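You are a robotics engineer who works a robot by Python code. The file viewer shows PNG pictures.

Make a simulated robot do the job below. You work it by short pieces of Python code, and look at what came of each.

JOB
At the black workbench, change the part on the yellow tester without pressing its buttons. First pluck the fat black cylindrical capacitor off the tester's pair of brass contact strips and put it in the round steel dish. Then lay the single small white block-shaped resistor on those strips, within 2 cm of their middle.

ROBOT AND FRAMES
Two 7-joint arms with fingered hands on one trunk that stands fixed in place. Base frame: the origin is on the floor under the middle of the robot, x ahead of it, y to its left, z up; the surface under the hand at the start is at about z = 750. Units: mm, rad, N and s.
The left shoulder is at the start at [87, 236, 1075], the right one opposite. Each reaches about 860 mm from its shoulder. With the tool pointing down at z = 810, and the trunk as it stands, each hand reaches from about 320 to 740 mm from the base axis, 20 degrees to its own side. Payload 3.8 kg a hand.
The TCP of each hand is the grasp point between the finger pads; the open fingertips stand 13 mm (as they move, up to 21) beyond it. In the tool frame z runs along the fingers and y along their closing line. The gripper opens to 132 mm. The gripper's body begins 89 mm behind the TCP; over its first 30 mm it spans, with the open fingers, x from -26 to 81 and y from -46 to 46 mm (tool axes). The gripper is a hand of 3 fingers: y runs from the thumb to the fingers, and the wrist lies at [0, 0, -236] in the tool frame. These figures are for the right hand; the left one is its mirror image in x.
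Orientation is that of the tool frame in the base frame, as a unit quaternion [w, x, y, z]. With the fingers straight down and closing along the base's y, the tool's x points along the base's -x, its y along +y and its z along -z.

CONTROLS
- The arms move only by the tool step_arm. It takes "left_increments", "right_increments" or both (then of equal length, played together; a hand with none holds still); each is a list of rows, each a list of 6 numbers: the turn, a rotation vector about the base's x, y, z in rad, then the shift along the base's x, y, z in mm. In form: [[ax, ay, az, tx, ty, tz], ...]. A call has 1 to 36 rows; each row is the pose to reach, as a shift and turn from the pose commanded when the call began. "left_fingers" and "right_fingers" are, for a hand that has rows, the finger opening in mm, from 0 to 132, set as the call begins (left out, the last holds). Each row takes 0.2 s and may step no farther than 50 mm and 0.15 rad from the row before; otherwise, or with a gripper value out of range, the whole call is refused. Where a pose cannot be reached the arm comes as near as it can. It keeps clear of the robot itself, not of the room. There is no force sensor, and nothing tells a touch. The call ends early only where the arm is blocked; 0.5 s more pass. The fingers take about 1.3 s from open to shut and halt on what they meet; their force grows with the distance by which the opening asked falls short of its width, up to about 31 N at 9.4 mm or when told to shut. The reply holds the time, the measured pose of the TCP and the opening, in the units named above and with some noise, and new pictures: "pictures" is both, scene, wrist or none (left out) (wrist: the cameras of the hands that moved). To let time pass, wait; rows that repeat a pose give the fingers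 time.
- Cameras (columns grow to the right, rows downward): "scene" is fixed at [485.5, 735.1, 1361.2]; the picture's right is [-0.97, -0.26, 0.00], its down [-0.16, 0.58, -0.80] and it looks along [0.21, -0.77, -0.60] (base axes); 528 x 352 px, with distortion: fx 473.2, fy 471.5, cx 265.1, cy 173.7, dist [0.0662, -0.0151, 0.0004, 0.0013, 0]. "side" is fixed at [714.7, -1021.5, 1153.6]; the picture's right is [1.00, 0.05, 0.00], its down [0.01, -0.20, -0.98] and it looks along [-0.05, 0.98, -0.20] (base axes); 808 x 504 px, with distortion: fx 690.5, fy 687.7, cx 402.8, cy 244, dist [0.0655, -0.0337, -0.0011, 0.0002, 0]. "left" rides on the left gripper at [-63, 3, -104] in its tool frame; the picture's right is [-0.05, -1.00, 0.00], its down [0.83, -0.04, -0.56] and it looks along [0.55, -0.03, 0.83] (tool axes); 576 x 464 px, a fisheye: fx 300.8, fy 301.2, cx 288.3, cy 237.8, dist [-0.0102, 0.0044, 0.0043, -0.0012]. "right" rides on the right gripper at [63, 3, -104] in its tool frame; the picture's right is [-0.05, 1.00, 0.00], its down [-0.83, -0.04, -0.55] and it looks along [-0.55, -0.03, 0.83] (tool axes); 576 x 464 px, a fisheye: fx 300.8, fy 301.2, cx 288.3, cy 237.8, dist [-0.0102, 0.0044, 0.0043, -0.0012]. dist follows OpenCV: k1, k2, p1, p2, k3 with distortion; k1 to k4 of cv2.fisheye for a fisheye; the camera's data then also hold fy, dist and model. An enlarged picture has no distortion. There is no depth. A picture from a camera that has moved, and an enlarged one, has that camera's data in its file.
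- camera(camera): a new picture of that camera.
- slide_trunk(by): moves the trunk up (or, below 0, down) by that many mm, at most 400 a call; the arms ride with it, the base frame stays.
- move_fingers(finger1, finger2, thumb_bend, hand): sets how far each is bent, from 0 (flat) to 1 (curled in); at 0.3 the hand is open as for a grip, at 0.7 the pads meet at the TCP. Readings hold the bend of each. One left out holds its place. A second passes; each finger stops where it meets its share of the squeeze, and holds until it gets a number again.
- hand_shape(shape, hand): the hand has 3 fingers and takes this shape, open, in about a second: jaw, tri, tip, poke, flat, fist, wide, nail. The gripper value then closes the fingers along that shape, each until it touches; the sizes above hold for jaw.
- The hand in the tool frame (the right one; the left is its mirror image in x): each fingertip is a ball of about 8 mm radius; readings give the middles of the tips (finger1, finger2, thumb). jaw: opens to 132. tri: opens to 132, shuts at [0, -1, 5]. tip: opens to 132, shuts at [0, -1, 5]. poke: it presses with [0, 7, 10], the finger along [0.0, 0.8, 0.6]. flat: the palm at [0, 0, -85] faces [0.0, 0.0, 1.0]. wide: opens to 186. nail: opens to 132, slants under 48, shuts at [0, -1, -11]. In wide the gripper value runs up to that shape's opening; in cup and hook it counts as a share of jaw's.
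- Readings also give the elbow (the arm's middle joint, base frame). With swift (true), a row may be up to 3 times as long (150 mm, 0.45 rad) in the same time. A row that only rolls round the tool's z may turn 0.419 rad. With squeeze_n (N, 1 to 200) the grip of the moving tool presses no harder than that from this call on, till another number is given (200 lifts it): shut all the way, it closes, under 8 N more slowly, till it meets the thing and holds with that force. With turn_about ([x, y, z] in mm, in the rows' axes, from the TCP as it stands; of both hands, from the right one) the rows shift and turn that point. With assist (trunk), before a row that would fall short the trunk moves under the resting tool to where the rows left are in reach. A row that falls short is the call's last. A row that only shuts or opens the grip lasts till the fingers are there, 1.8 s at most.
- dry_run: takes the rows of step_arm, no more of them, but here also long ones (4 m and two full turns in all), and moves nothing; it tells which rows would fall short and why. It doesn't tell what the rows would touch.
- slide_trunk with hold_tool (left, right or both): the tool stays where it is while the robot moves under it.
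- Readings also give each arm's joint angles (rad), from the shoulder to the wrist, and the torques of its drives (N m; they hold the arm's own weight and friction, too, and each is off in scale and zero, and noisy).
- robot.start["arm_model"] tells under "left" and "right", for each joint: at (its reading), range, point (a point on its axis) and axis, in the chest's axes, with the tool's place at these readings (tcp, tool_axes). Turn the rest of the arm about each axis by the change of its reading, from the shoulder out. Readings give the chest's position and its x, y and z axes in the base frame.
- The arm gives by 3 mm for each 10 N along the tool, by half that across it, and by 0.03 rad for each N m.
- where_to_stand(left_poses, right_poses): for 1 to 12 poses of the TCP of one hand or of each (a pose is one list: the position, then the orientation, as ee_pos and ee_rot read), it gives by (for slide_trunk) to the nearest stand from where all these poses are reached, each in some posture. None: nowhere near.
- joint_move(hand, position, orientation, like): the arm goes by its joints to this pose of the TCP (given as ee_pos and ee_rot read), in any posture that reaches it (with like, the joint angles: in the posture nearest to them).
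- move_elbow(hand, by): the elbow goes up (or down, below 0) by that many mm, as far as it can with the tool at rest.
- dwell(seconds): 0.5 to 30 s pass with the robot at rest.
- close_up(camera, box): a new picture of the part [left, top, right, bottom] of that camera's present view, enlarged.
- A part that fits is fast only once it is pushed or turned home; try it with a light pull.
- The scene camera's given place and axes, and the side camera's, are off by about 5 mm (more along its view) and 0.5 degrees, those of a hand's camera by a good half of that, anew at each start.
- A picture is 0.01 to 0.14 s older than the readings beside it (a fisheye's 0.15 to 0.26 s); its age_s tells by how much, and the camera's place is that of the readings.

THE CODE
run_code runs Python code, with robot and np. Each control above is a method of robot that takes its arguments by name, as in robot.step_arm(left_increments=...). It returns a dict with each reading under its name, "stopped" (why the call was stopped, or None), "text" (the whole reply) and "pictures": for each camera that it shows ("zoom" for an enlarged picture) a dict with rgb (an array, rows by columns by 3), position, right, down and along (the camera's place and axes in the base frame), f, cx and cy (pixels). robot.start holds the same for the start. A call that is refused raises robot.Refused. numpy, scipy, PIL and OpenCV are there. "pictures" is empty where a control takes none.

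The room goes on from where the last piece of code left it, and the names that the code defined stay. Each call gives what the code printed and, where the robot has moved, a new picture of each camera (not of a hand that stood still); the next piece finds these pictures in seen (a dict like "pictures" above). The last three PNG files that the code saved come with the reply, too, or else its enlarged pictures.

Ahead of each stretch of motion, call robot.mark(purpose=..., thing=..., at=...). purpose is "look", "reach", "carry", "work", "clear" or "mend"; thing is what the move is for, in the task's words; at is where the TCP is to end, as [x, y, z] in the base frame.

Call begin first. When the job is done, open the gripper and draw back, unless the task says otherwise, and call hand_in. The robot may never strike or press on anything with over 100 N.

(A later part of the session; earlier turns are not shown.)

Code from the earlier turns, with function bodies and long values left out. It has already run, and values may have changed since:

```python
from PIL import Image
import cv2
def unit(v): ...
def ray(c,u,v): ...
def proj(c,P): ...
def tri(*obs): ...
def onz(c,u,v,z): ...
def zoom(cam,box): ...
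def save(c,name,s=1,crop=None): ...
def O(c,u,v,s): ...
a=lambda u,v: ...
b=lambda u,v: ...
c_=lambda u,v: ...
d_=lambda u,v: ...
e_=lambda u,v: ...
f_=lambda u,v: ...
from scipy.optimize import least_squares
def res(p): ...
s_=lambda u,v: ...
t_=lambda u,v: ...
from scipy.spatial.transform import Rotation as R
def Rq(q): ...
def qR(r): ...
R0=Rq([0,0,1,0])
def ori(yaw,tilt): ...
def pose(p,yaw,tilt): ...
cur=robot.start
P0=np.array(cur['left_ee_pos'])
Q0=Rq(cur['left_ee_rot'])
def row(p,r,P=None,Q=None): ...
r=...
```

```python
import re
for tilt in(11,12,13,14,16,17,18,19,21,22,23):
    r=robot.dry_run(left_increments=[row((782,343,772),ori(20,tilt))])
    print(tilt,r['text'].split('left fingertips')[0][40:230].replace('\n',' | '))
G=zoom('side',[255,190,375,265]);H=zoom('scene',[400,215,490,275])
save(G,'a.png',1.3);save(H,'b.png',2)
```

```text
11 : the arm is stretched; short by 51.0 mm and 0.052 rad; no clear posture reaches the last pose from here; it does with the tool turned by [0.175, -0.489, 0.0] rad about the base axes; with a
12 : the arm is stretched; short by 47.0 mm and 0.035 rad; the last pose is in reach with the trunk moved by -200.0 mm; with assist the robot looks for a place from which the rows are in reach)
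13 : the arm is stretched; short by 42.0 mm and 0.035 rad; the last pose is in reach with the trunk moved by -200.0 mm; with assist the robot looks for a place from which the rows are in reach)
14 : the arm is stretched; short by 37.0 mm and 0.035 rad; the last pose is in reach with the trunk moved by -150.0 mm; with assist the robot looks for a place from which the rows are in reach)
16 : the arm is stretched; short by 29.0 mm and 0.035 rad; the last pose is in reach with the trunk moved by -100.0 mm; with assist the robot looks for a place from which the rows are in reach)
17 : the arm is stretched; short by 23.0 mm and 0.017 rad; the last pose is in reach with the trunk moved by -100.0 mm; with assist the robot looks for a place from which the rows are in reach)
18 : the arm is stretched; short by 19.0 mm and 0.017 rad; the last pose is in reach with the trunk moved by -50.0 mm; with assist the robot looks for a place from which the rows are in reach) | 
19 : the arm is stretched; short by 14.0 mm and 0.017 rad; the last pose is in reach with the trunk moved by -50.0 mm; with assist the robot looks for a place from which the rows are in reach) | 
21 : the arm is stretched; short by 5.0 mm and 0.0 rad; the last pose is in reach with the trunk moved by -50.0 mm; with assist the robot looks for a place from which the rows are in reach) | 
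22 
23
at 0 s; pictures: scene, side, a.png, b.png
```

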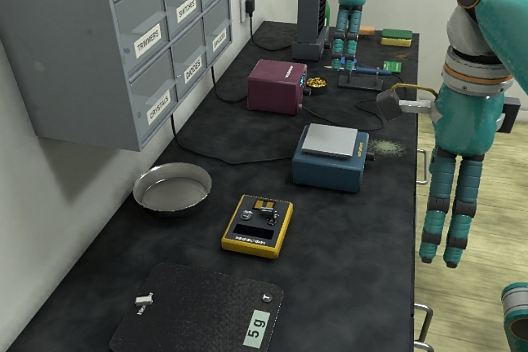

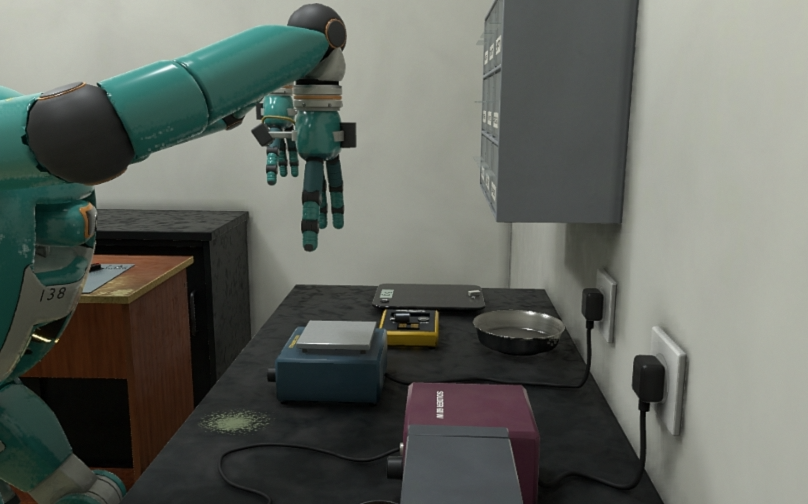

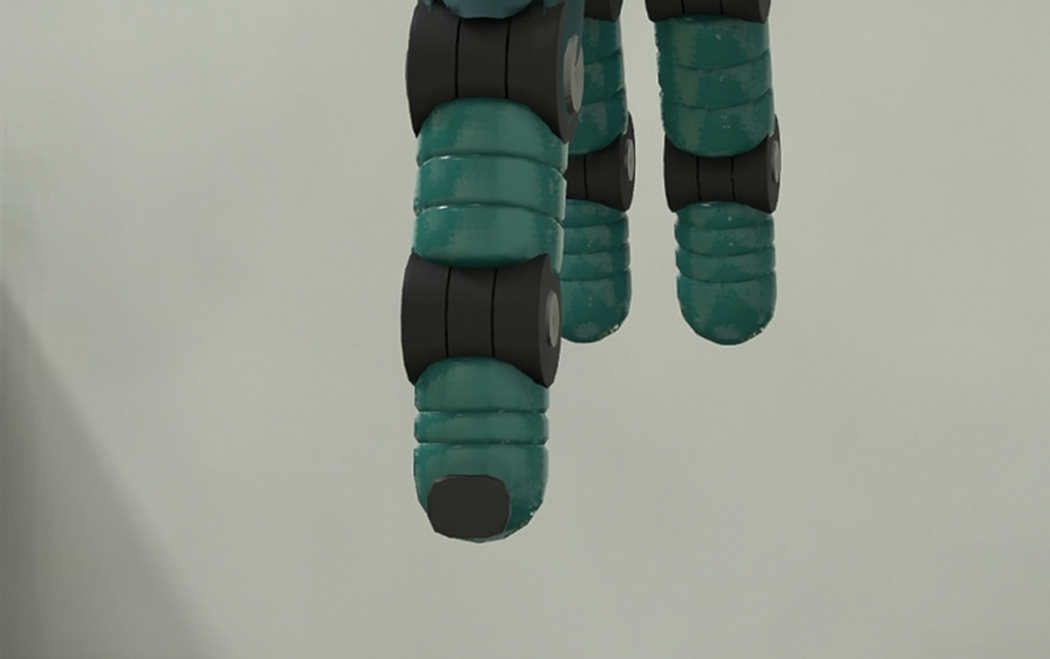

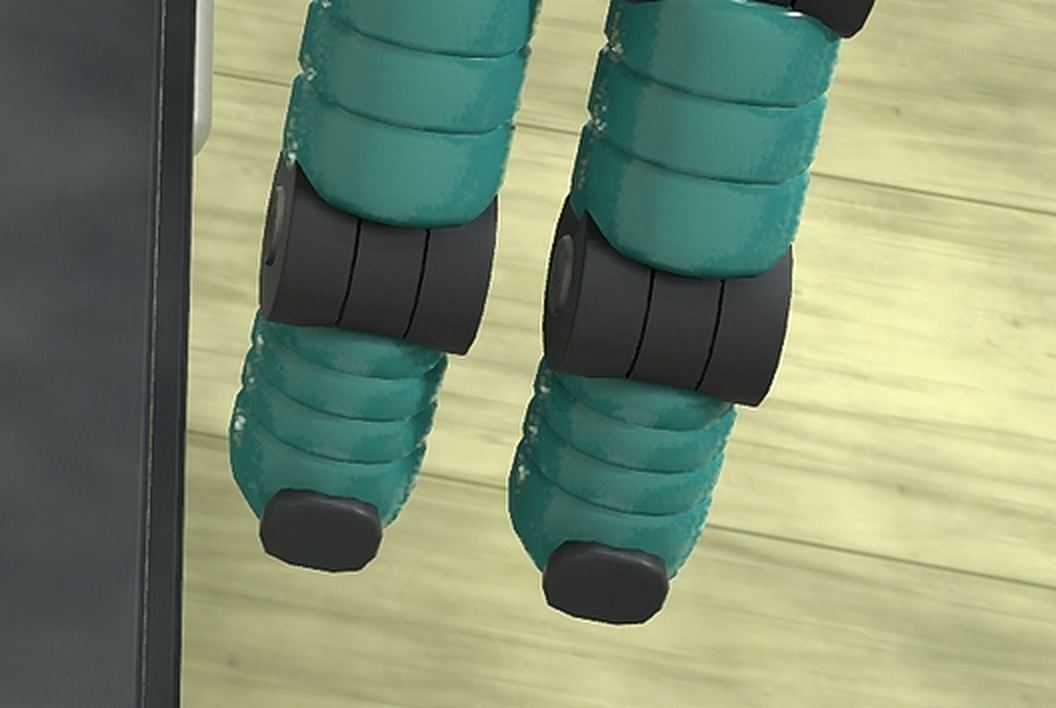

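```python
from scipy.spatial.transform import Slerp
from math import comb
CP=np.array(robot.start['left_ee_pos'],float); CQ=R0
def plan(ctrl,Q1,n,ease=True,qspan=(0,1),P=None,Q=None):
    P=CP if P is None else P; Q=CQ if Q is None else Q
    pts=np.array([P]+[np.array(c,float) for c in ctrl]);k=len(pts)-1
    tt=np.linspace(0,1,400)
    cv=sum(comb(k,i)*np.outer(tt**i*(1-tt)**(k-i),pts[i]) for i in range(k+1))
    L=np.r_[0,np.cumsum(np.linalg.norm(np.diff(cv,axis=0),axis=1))]
    sl=Slerp([0,1],R.concatenate([Q,Q1]));out=[]
    for i in range(1,n+1):
        u=i/n; s=(3*u*u-2*u**3) if ease else u
        p=np.array([np.interp(s*L[-1],L,cv[:,j]) for j in range(3)]) if L[-1]>0 else P
        w=np.clip((s-qspan[0])/(qspan[1]-qspan[0]),0,1)
        out.append((p,sl(w)))
    return out
def rows(pl): return [row(p,q,CP,CQ) for p,q in pl]
def show(r):
    for k in('stopped','t','left_ee_pos','left_ee_rot','left_gripper_width','left_bend','left_fingertips','left_joint angles','left_elbow','right_ee_pos','chest position'): print(k,r.get(k))
def go(pl,**kw):
    global CP,CQ,last
    r=robot.step_arm(left_increments=rows(pl),**kw)
    CP,CQ=np.array(pl[-1][0],float),pl[-1][1]; last=r; show(r); 
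    print('cmd',CP.round(1),'rot err',np.degrees((Rq(r['left_ee_rot'])*CQ.inv()).as_rotvec()).round(2))
    return r
def dry(pl): print(robot.dry_run(left_increments=rows(pl))['text'][:600])
pl=plan([(560,185,975),(649,118.5,930),(649,118.5,842)],ori(16,0),13)
dry(pl)
robot.mark(purpose='reach',thing='fat black cylindrical capacitor',at=[649,118.5,842])
r=go(pl,left_fingers=28)
```

```text
every row is in reach
left fingertips at the last pose, as now bent (base frame): [[639.0, 192.0, 836.0], [616.0, 185.0, 836.0], [669.0, 45.0, 837.0]]
stopped None
t 3.0
left_ee_pos [647.5, 116.8, 840.5]
left_ee_rot [-0.001, -0.14, 0.99, 0.001]
left_gripper_width 29.7
left_bend [0.62, 0.62, 0.61]
left_fingertips [[-12.2, 22.1, 5.2], [12.1, 22.3, 5.1], [-0.1, -22.6, 4.2]]
left_joint angles [1.902, 0.682, -1.218, 0.998, -1.627, 1.593, -0.565]
left_elbow [406.2, 293.5, 1072.4]
right_ee_pos [567.4, -162.4, 994.0]
chest position [40.7, -0.4, 1075.6]
cmd [649.  118.5 842. ] rot err [0.1  0.13 0.1 ]
at 3 s; pictures: scene, left, side
```

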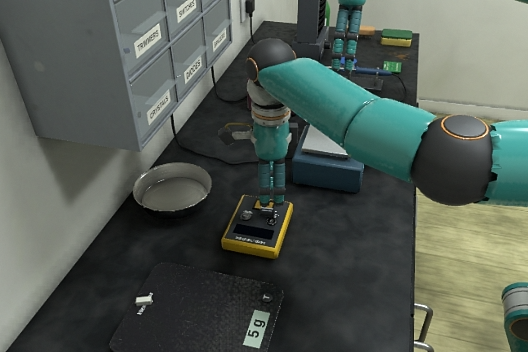

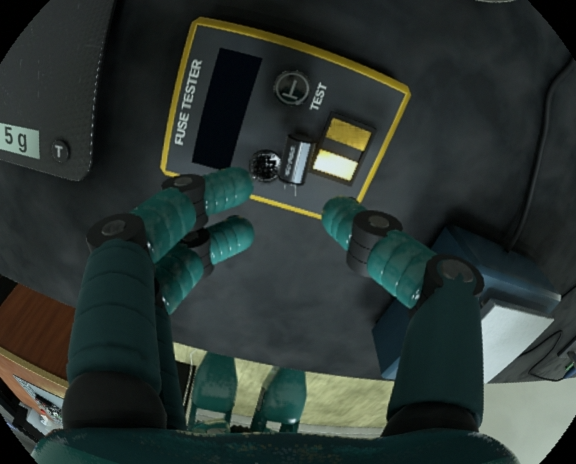

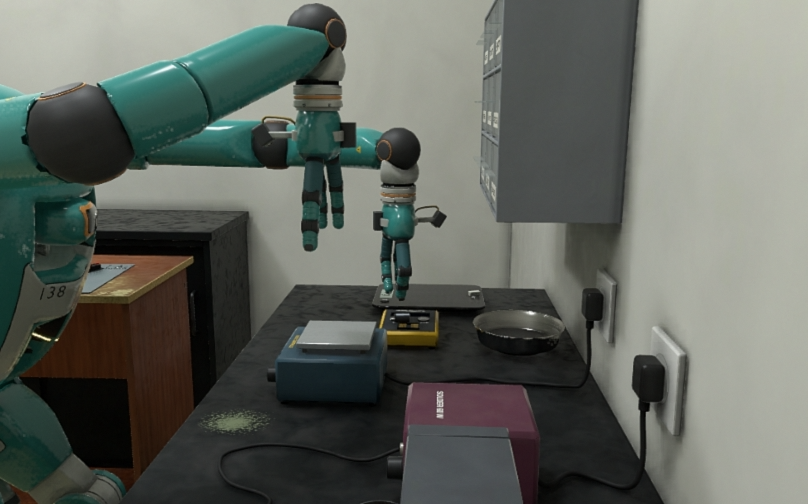

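```python
rW=robot.close_up(camera='left',box=[215,90,385,260]); W=rW['pictures']['zoom']
print(rW.keys())
A2=zoom('scene',[222,172,310,231]);B2=zoom('side',[345,262,479,346])
save(W,'a.png',2);save(A2,'b.png',2);save(B2,'c.png',1.5)
print({k:v for k,v in W.items() if k!='rgb'})
```

```text
dict_keys(['stopped', 'text', '3.00 times; it has an f, cx and cy of its own', 'pictures'])
{'position': array([705.6, 138.4, 945.5]), 'right': array([ 3.256e-01, -9.455e-01, -6.000e-04]), 'down': array([-0.7855, -0.2708,  0.5565]), 'along': array([-0.5264, -0.1806, -0.8308]), 'f': 903.5, 'cx': 245.6, 'cy': 505.4, 'age_s': 0.254}
at 3 s; pictures: a.png, b.png, c.png
```

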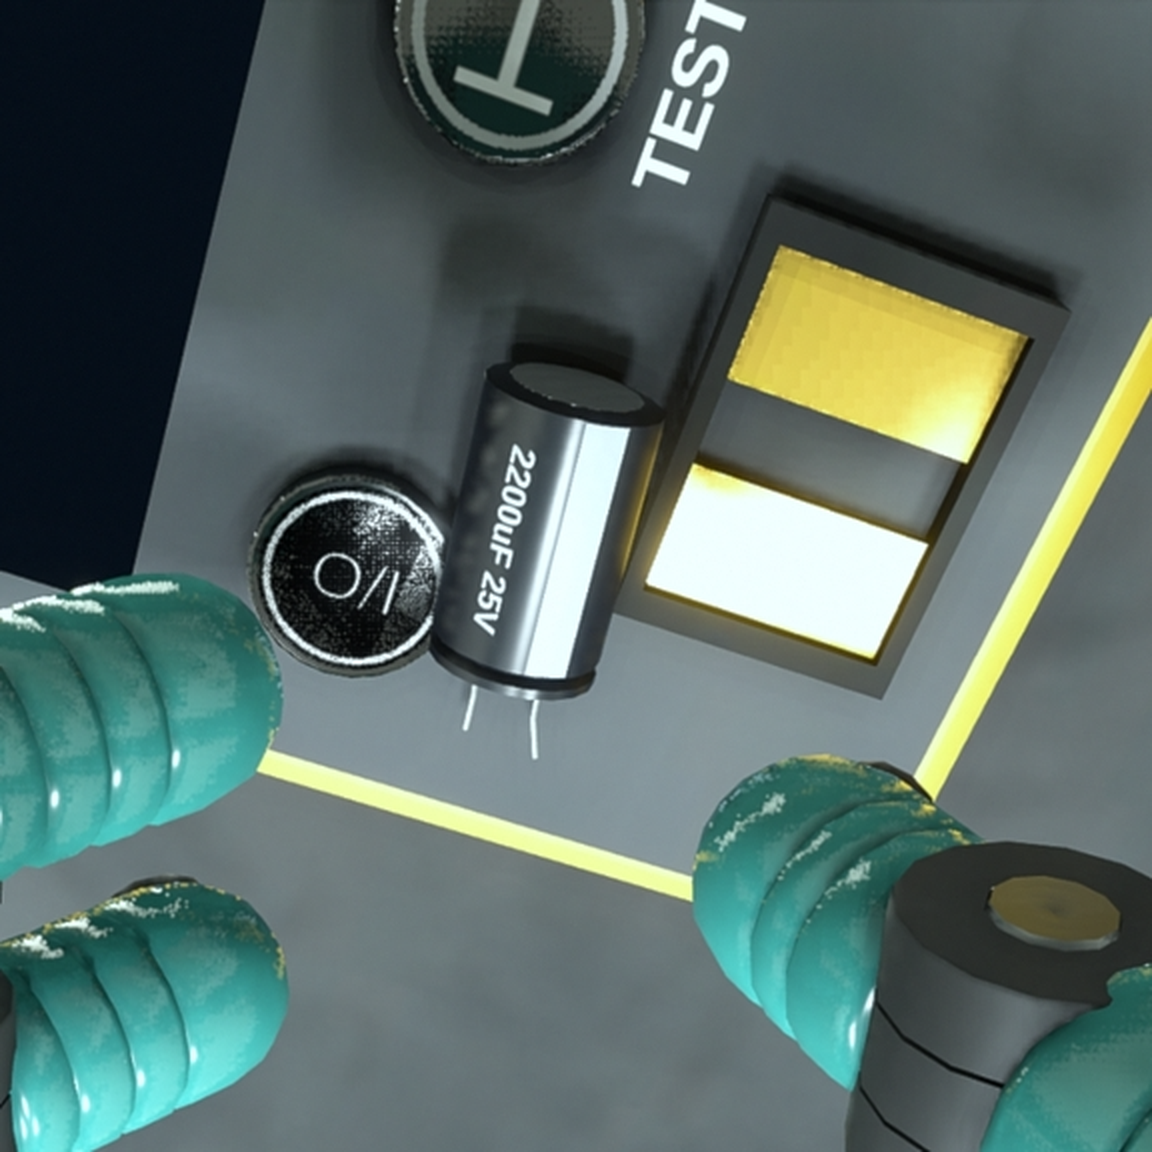

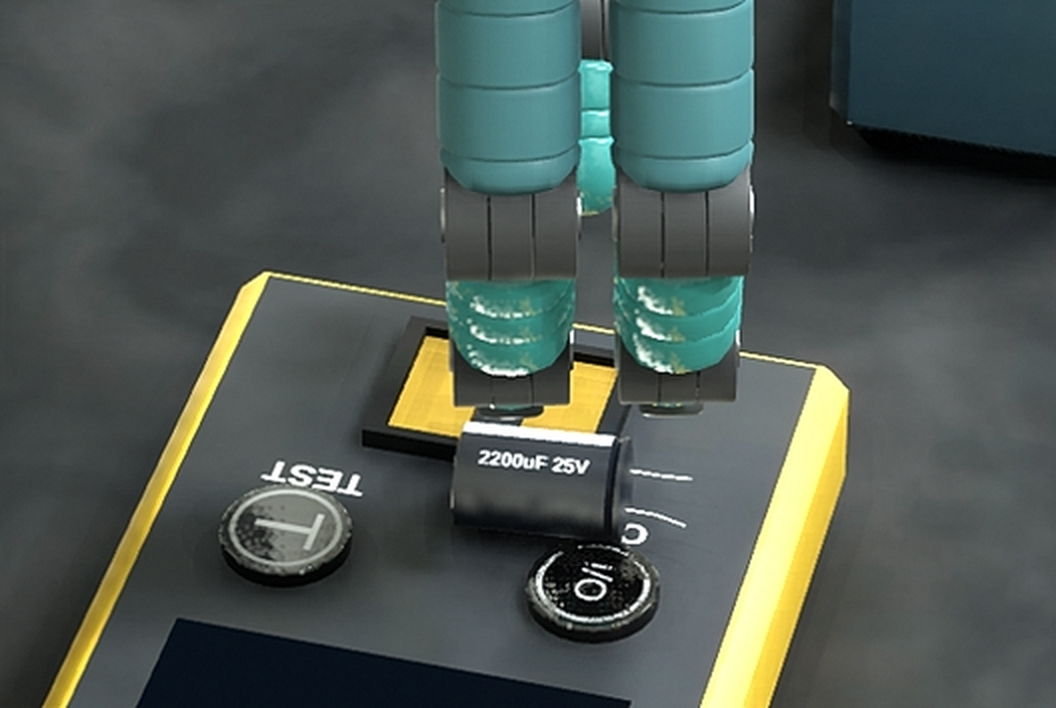

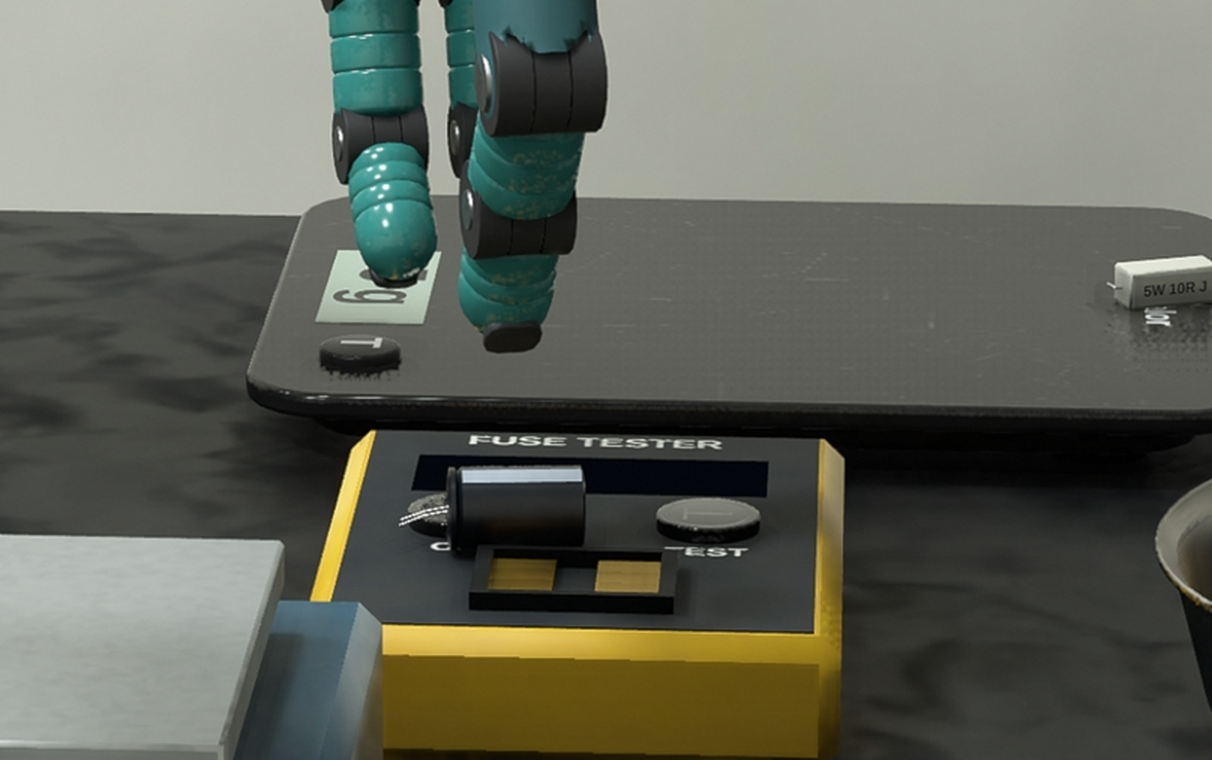

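```python
def tips(r):
    Q=Rq(r['left_ee_rot']);P=np.array(r['left_ee_pos'])
    return [P+Q.apply(t) for t in r['left_fingertips']]
def sph(c,C0,rad,n=48):
    d=np.array(C0)-c['position'];L=np.linalg.norm(d);d=d/L
    e1=unit(np.cross(d,[0.3,0.2,1]));e2=np.cross(d,e1)
    cc=np.array(C0)-d*rad*rad/L; rr=rad*np.sqrt(1-rad*rad/L/L)
    return [cc+rr*(np.cos(t)*e1+np.sin(t)*e2) for t in np.linspace(0,2*np.pi,n)]
def overlay(c,name,s,curves,crop=None):
    im=np.array(Image.fromarray(c['rgb']).resize((int(c['rgb'].shape[1]*s),int(c['rgb'].shape[0]*s)),Image.LANCZOS))
    for cv_,col in curves:
        p=np.array([(proj(c,P)+.5)*s-.5 for P in cv_])
        cv2.polylines(im,[(p*16).astype(np.int32)],False,col,1,cv2.LINE_AA,4)
    im=Image.fromarray(im)
    if crop: im=im.crop(crop)
    im.save(name)
r1=last; T1=tips(r1); print(np.round(T1,1))
W2=zoom('left',[195,140,385,270]); print(W2['rgb'].shape)
overlay(W2,'a.png',2,[(sph(W2,t,rr),(255,0,0)) for t,rr in zip(T1,(7.8,7.8,8.7))])
overlay(A2,'b.png',2,[(sph(A2,t,rr),(255,0,0)) for t,rr in zip(T1,(7.8,7.8,8.7))])
overlay(B2,'c.png',3,[(sph(B2,t,rr),(255,0,0)) for t,rr in zip(T1,(7.8,7.8,8.7))],crop=(600,200,1600,1300))
```

```text
[[653.1 141.4 835.3]
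 [629.7 134.9 835.5]
 [653.9  95.1 836.2]]
(576, 576, 3)
at 3 s; pictures: a.png, b.png, c.png
```

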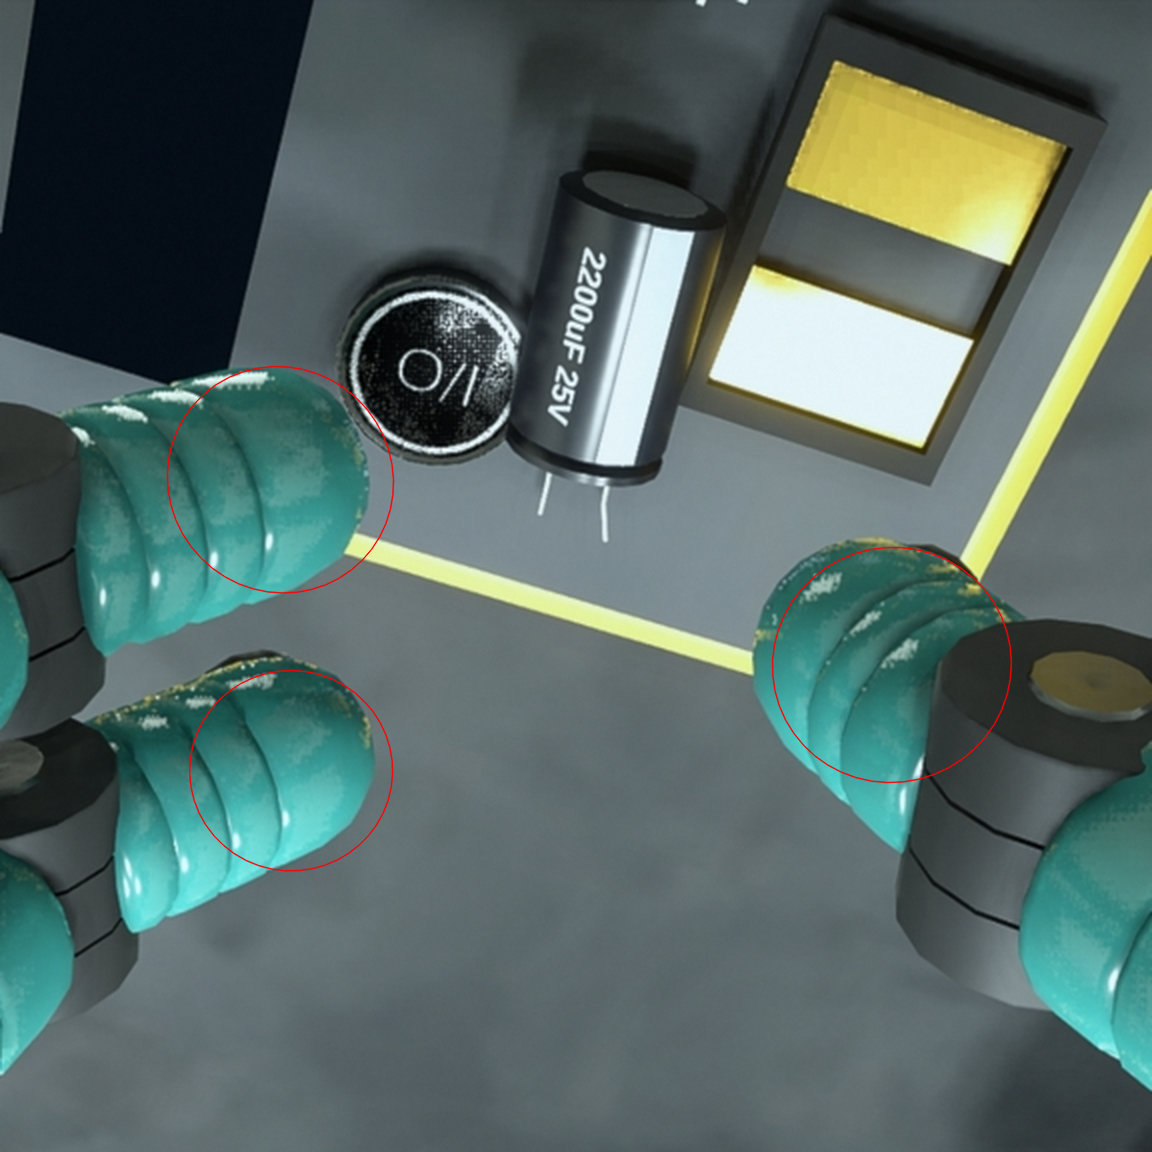

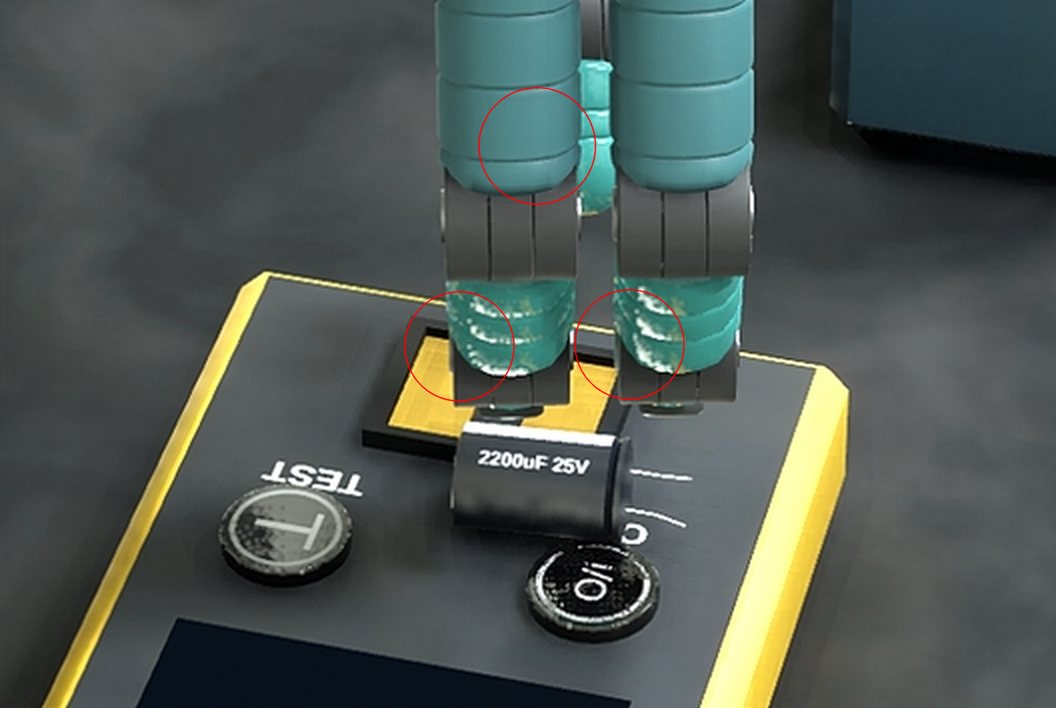

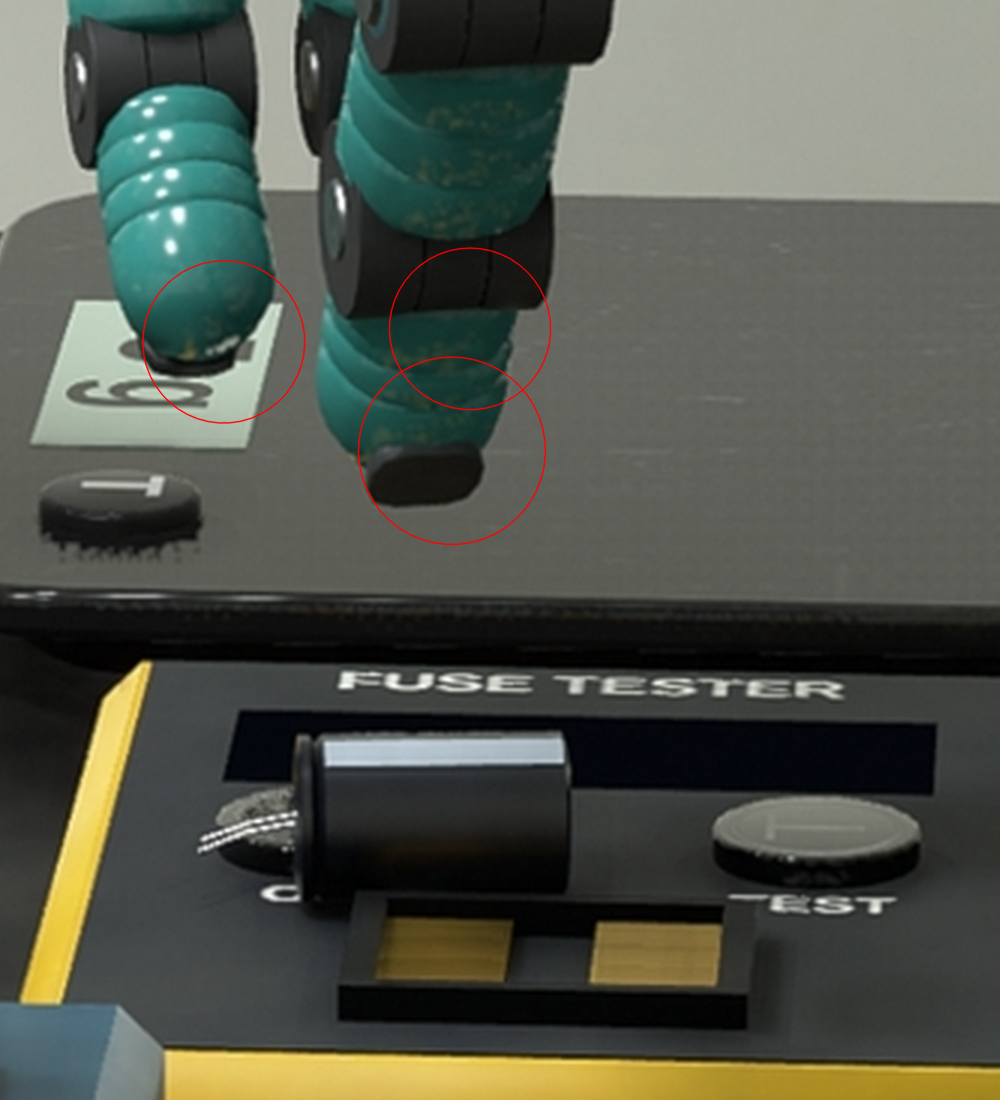

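```python
W3=zoom('left',[155,10,420,230]); save(W3,'a.png',2.4); print(W3['rgb'].shape)
```

```text
(576, 576, 3)
at 3 s; pictures: a.png
```

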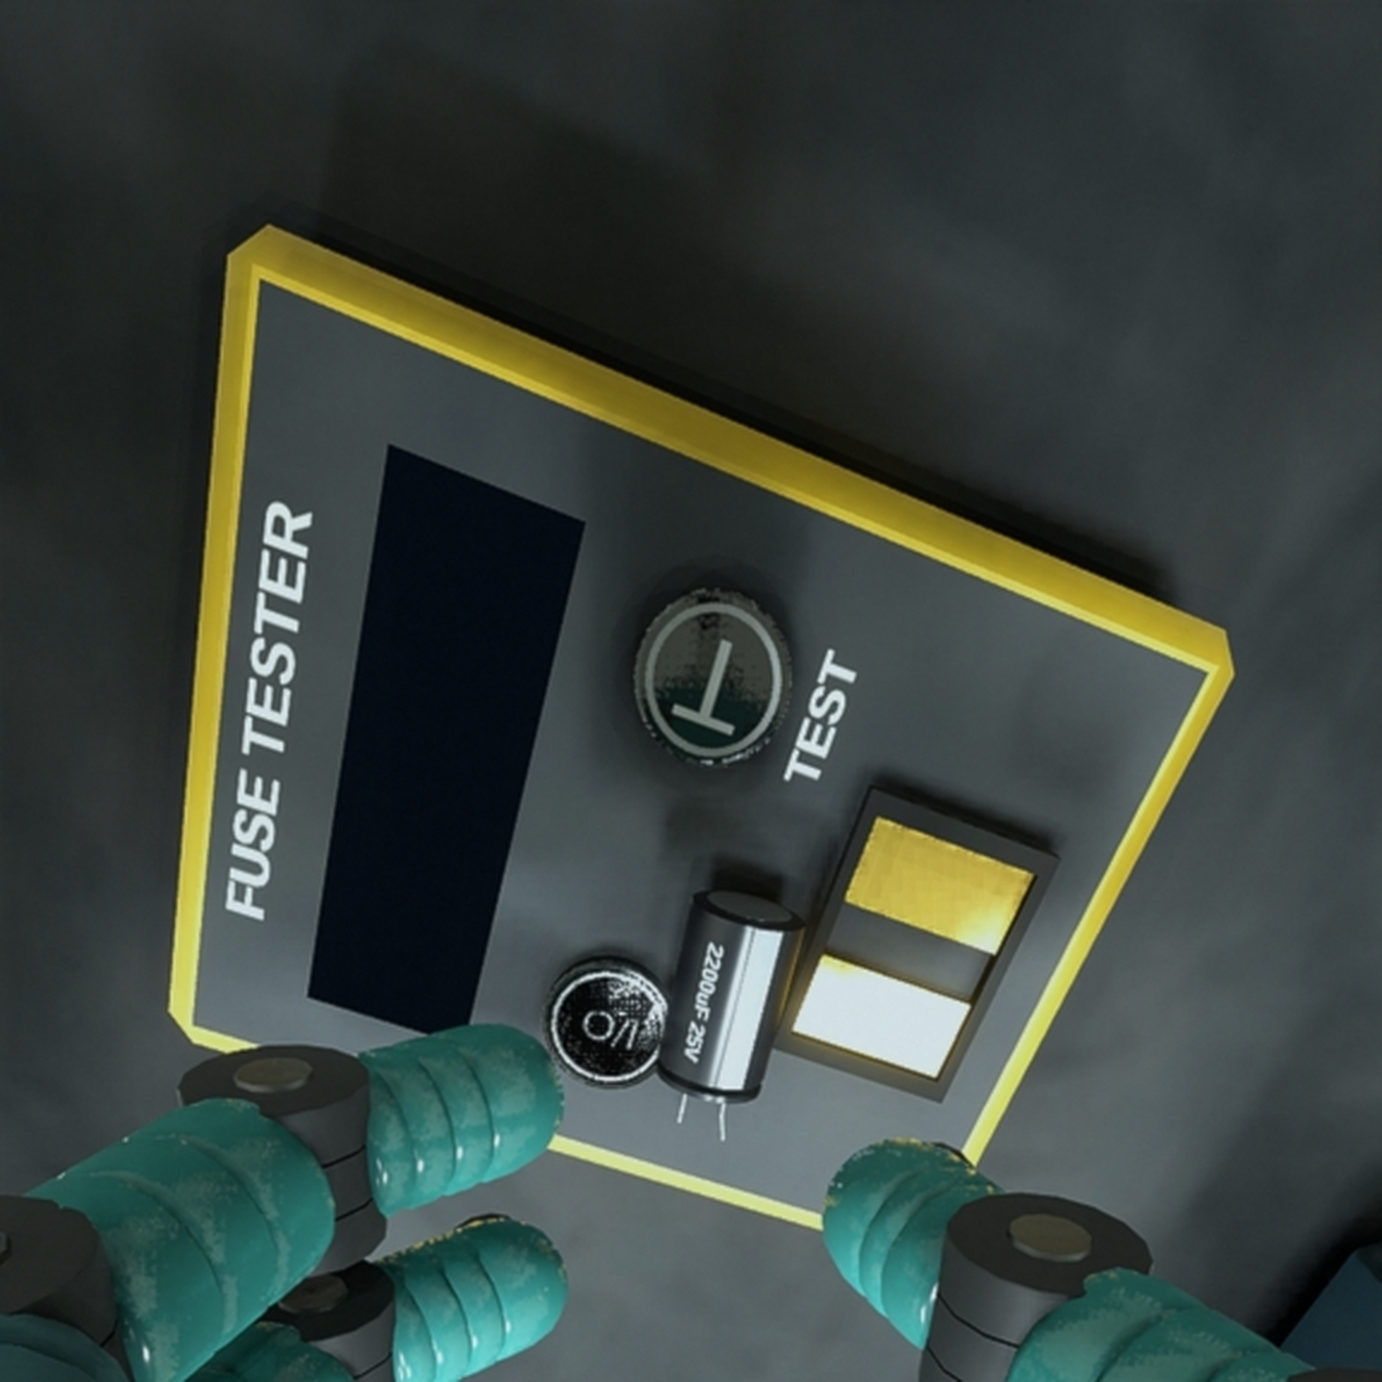

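```python
def corr(c,e):
    # e: 3 shift (camera axes), 3 rot (camera axes)
    M=np.array([c['right'],c['down'],c['along']],float).T
    c2=dict(c); c2['position']=np.array(c['position'],float)+M@e[:3]
    M2=M@R.from_rotvec(e[3:]).as_matrix()
    c2['right'],c2['down'],c2['along']=M2.T
    return c2
w3=lambda u,v:O(W3,u,v,2.4); w2=lambda u,v:O(W2,u,v,2); a2=lambda u,v:O(A2,u,v,2); b2=lambda u,v:O(B2,u+600,v+200,3); g_=lambda u,v:O(G,u,v,1.3); h_=lambda u,v:O(H,u,v,2)
# obs: (camname, obs, sigma_mm)
F_={
'f--':[('sc',a(840,211)),('R',c_(252,511))],
'f+-':[('sc',a(293,119)),('sd',b(679,470)),('L',w3(1208,671))],
'f++':[('sc',a(51,636)),('sd',b(684,276)),('R',c_(708,921)),('L',w3(260,278))],
'f-+':[('sd',b(240,267)),('R',c_(959,473)),('L',w3(193,1026))],
'd++':[('sc',a(152,570)),('sd',b(633,298)),('R',c_(651,879)),('L',w3(388,444))],
'd-+':[('sc',a(616,658)),('sd',b(283,291)),('R',c_(835,534)),('L',w3(308,996))],
'd--':[('sc',a(656,546)),('sd',b(276,326)),('R',c_(697,542))],
'd+-':[('sc',a(201,462)),('sd',b(631,333)),('L',w3(585,522))],
'test':[('sc',a(310,372)),('sd',b(573,350)),('L',w3(714,681))],
'io':[('sc',a(618,428)),('R',c_(565,607)),('L',w2(437,372))],
'r+-':[('sc',a(436,161)),('sd',b2(747,992)),('L',w2(1105,121))],
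'r--':[('sc',a(668,199)),('sd',b2(339,985)),('L',w2(931,486))],
'r++':[('sc',a(387,274)),('sd',b2(755,899)),('L',w2(826,17))],
}
Rr=Rq(robot.start['right_ee_rot']);Pr=np.array(robot.start['right_ee_pos'])
TR=[Pr+Rr.apply(t) for t in ([12,74,5],[-12,74,5],[0,-75,4])]
Q1=Rq(r1['left_ee_rot']);P1=np.array(r1['left_ee_pos'])
TL=[P1+Q1.apply(t) for t in ([-12,22.2,5],[12,22.2,5],[0,-22.8,4])]
anch=[('sd',b2(192,279),TL[1],.6),('sd',b2(410,386),TL[2],.6),
('sc',a2(508,358),TL[0],.8),('sc',a2(672,358),TL[1],.8),('sc',a2(592,157),TL[2],.8),
('L',w2(256,480),TL[0],.4),('L',w2(274,755),TL[1],.4),('L',w2(873,656),TL[2],.4),
('sd',g_(481,476),TR[2],.8),('sd',g_(726,295),TR[1],.8),('sd',g_(582,293),TR[0],.8)]
cams=['sc','sd','L','R']; names=list(F_)
pri={'sc':[5,5,8,.009,.009,.009],'sd':[5,5,8,.009,.009,.009],'L':[2.5,2.5,3,.005,.005,.005],'R':[2.5,2.5,3,.005,.005,.005]}
def mmres(c,u,v,P):
    d=(np.array(P)-c['position'])@c['along']
    return (proj(c,P)-[u,v])*d/c['f']
def ba(x):
    E_={k:x[6*i:6*i+6] for i,k in enumerate(cams)};X=x[24:].reshape(-1,3);r=[]
    for k in cams: r+=list(E_[k]/pri[k])
    for n,P in zip(names,X):
        for k,(c,u,v) in F_[n]: r+=list(mmres(corr(c,E_[k]),u,v,P)/.35)
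    for k,(c,u,v),P,s in anch: r+=list(mmres(corr(c,E_[k]),u,v,P)/s)
    z=X[:8,2]; r+=list((z-z.mean())/.2)
    z=X[8:10,2]; r+=list((z-z.mean())/.2)
    z=X[10:13,2]; r+=list((z-z.mean())/.2)
    return np.array(r)
x0=np.r_[np.zeros(24),np.concatenate([tri(*[o for k,o in F_[n]])[0] for n in names])]
s=least_squares(ba,x0,x_scale='jac')
EC={k:s.x[6*i:6*i+6] for i,k in enumerate(cams)}
for k in cams: print(k,EC[k][:3].round(1),np.degrees(EC[k][3:]).round(2))
cov=np.linalg.inv(s.jac.T@s.jac);sg=np.sqrt(np.diag(cov))[24:].reshape(-1,3)
XF=dict(zip(names,s.x[24:].reshape(-1,3)))
for n,g in zip(names,sg): print(n,XF[n].round(1),g.round(1))
print('rms',np.sqrt((s.fun**2).mean()),np.abs(s.fun).max())
for k,(c,u,v),P,sg_ in anch: print(k,mmres(corr(c,EC[k]),u,v,P).round(1))
```

```text
sc [-2.2 -3.2  2.4] [-0.11 -0.35  0.08]
sd [ 5.2 -1.7  1.8] [-0.37 -0.07 -0.26]
L [ 1.7  0.5 -0.3] [-0.25 -0.12  0.17]
R [-2.4  2.9  0.5] [-0.12 -0.13  0.  ]
f-- [623.2  69.5 780.3] [0.4 0.5 0.5]
f+- [712.8  69.9 780.3] [0.4 0.5 0.5]
f++ [712.3 189.3 780.2] [0.4 0.5 0.5]
f-+ [622.7 188.6 780.3] [0.4 0.5 0.5]
d++ [702.2 173.4 780.4] [0.4 0.5 0.5]
d-+ [632.7 173.  780.3] [0.4 0.4 0.5]
d-- [632.8 149.4 780.4] [0.4 0.5 0.5]
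d+- [702.4 149.7 780.4] [0.4 0.5 0.5]
test [691.6 129.6 783.2] [0.4 0.4 0.5]
io [643.4 129.3 783.1] [0.3 0.4 0.5]
r+- [686.7  78.1 783.9] [0.4 0.5 0.5]
r-- [648.9  77.5 783.9] [0.3 0.5 0.5]
r++ [686.5 105.8 783.8] [0.4 0.4 0.5]
rms 0.4758598254042421 1.6588487234532494
sd [-1.  -0.3]
sd [-0.4  0. ]
sc [ 0.3 -0.1]
sc [ 1.  -0.4]
sc [-0.8 -0.4]
L [ 0.2 -0.6]
L [0.1 0.2]
L [-0.  -0.2]
sd [-0.3  0.3]
sd [ 1.1 -0.4]
sd [-0.1 -0.4]
at 3 s; pictures: none, as the robot has not moved
```

```python
def cyl_axis(p): return np.array([np.cos(p[3])*np.cos(p[4]),np.sin(p[3])*np.cos(p[4]),np.sin(p[4])])
sil=[('L',w2(557,195)),('L',w2(535,305)),('L',w2(511,425)),('L',w2(724,228)),('L',w2(664,455)),
('sd',b2(330,733)),('sd',b2(560,730)),('sd',b2(330,905)),('sd',b2(560,897)),
('sc',a2(470,421)),('sc',a2(615,434)),('sc',a2(460,524)),('sc',a2(560,536))]
ends=[('L',w2(643,197),1,0),('sd',b2(565,812),1,0),('sd',b2(303,820),-1,0),('sc',a2(624,488),-1,0),('sc',a2(458,473),1,0)]
def fc(p):
    ax=cyl_axis(p);r=[]
    for k,(c,u,v) in sil:
        o,d=ray(corr(c,EC[k]),u,v);n=unit(np.cross(d,ax)); r.append(abs((p[:3]-o)@n)-p[5])
    for k,(c,u,v),sgn,_ in ends: r+=list(mmres(corr(c,EC[k]),u,v,p[:3]+sgn*ax*p[6]/2)*.7)
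    return r
s=least_squares(fc,[655,114,788,.2,0,8,25]); pc=s.x
print(pc[:3].round(1),np.degrees(pc[3:5]).round(1),pc[5:].round(1),np.round(s.fun,1))
def cylc(p):
    ax=cyl_axis(p);e1=unit(np.cross([0,0,1],ax));e2=np.cross(ax,e1)
    return [([p[:3]+sg*ax*p[6]/2+p[5]*(np.cos(t)*e1+np.sin(t)*e2) for t in np.linspace(0,2*np.pi,40)],(255,0,0)) for sg in(1,-1)]
def circ(C0,r): return [np.array(C0)+r*np.array([np.cos(t),np.sin(t),0]) for t in np.linspace(0,2*np.pi,40)]
cv_=cylc(pc)+[(circ(XF['io'],9.5),(0,255,0))]
overlay(corr(W2,EC['L']),'a.png',2,cv_,crop=(250,0,1150,600));overlay(corr(A2,EC['sc']),'b.png',3,cv_,crop=(500,450,1200,1000));overlay(corr(B2,EC['sd']),'c.png',3,cv_,crop=(700,800,1600,1300))
```

```text
[655.5 114.8 788.3] [7.1 0.5] [ 7.9 25.1] [-0.1 -0.1 -0.1 -0.1 -0.2  0.3  0.   0.2  0.  -0.   0.1 -0.1  0.2  0.
 -0.1  0.1  0.1  0.  -0.  -0.   0.1  0.2 -0.1]
at 3 s; pictures: a.png, b.png, c.png
```

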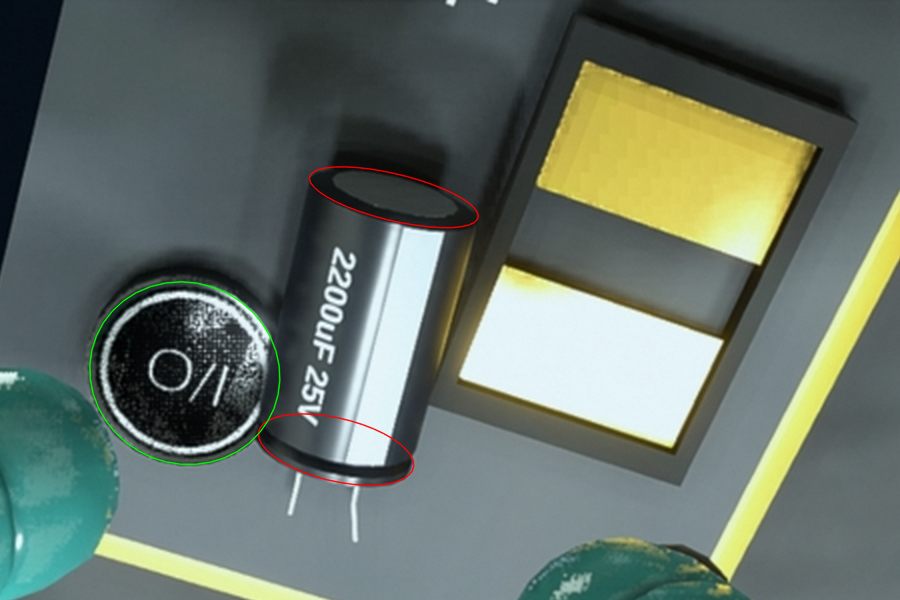

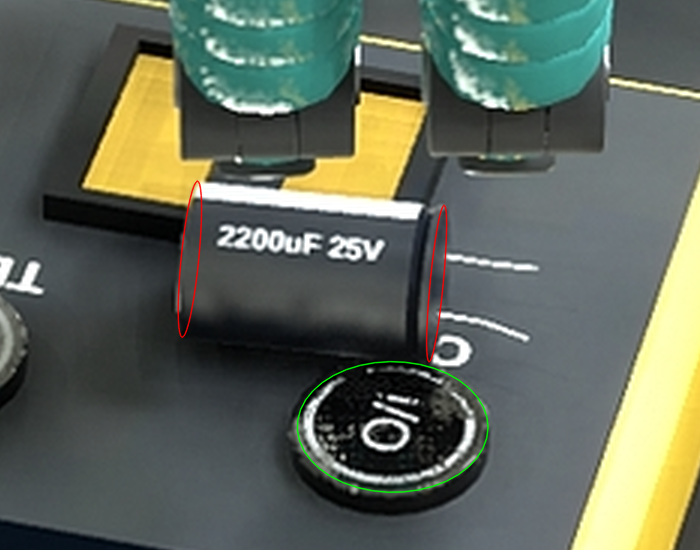

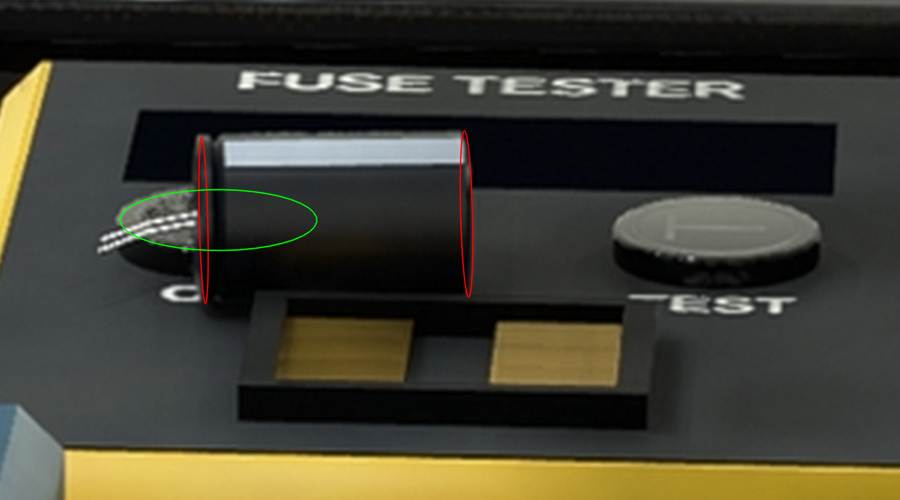

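```python
def ori(yaw,tilt,roll=0): return R.from_euler('z',yaw,degrees=True)*R.from_euler('x',roll,degrees=True)*R.from_euler('y',-tilt,degrees=True)*R0
CP=np.array(r1['left_ee_pos'],float)
pl=plan([(655.5,114.8,828),(655.5,114.8,815),(655.5,114.8,800.5)],ori(7.1,0,2.5),6,qspan=(0,.75))
robot.mark(purpose='reach',thing='fat black cylindrical capacitor',at=[655.5,114.8,798.5])
r2=go(pl)
T2=tips(r2);print(np.round(T2,1))
W4=zoom('left',[215,150,365,280]);A4=zoom('scene',[222,178,310,237]);B4=zoom('side',[345,275,479,359])
cv_=cylc(pc)+[(circ(XF['io'],9.5),(0,255,0))]+[(sph(corr(W4,EC['L']),t,rr),(255,255,0)) for t,rr in zip(T2,(7.8,7.8,8.7))]
overlay(corr(W4,EC['L']),'a.png',2,cv_);save(A4,'b.png',2);save(B4,'c.png',3,crop=(200,100,560,400))
```

```text
stopped None
t 4.6
left_ee_pos [656.4, 116.8, 800.7]
left_ee_rot [-0.002, -0.064, 0.998, 0.022]
left_gripper_width 29.7
left_bend [0.62, 0.62, 0.61]
left_fingertips [[-12.2, 22.1, 5.2], [12.1, 22.3, 5.1], [-0.1, -22.6, 4.2]]
left_joint angles [1.876, 0.6, -1.26, 0.878, -1.665, 1.55, -0.761]
left_elbow [409.1, 266.6, 1053.5]
right_ee_pos [567.4, -162.6, 993.9]
chest position [40.7, -0.5, 1075.6]
cmd [655.5 114.8 800.5] rot err [0.02 0.07 0.24]
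[[665.6 140.5 796.5]
 [641.5 137.6 796.6]
 [659.4  94.6 795.5]]
at 5 s; pictures: scene, left, side, a.png, b.png, c.png
```

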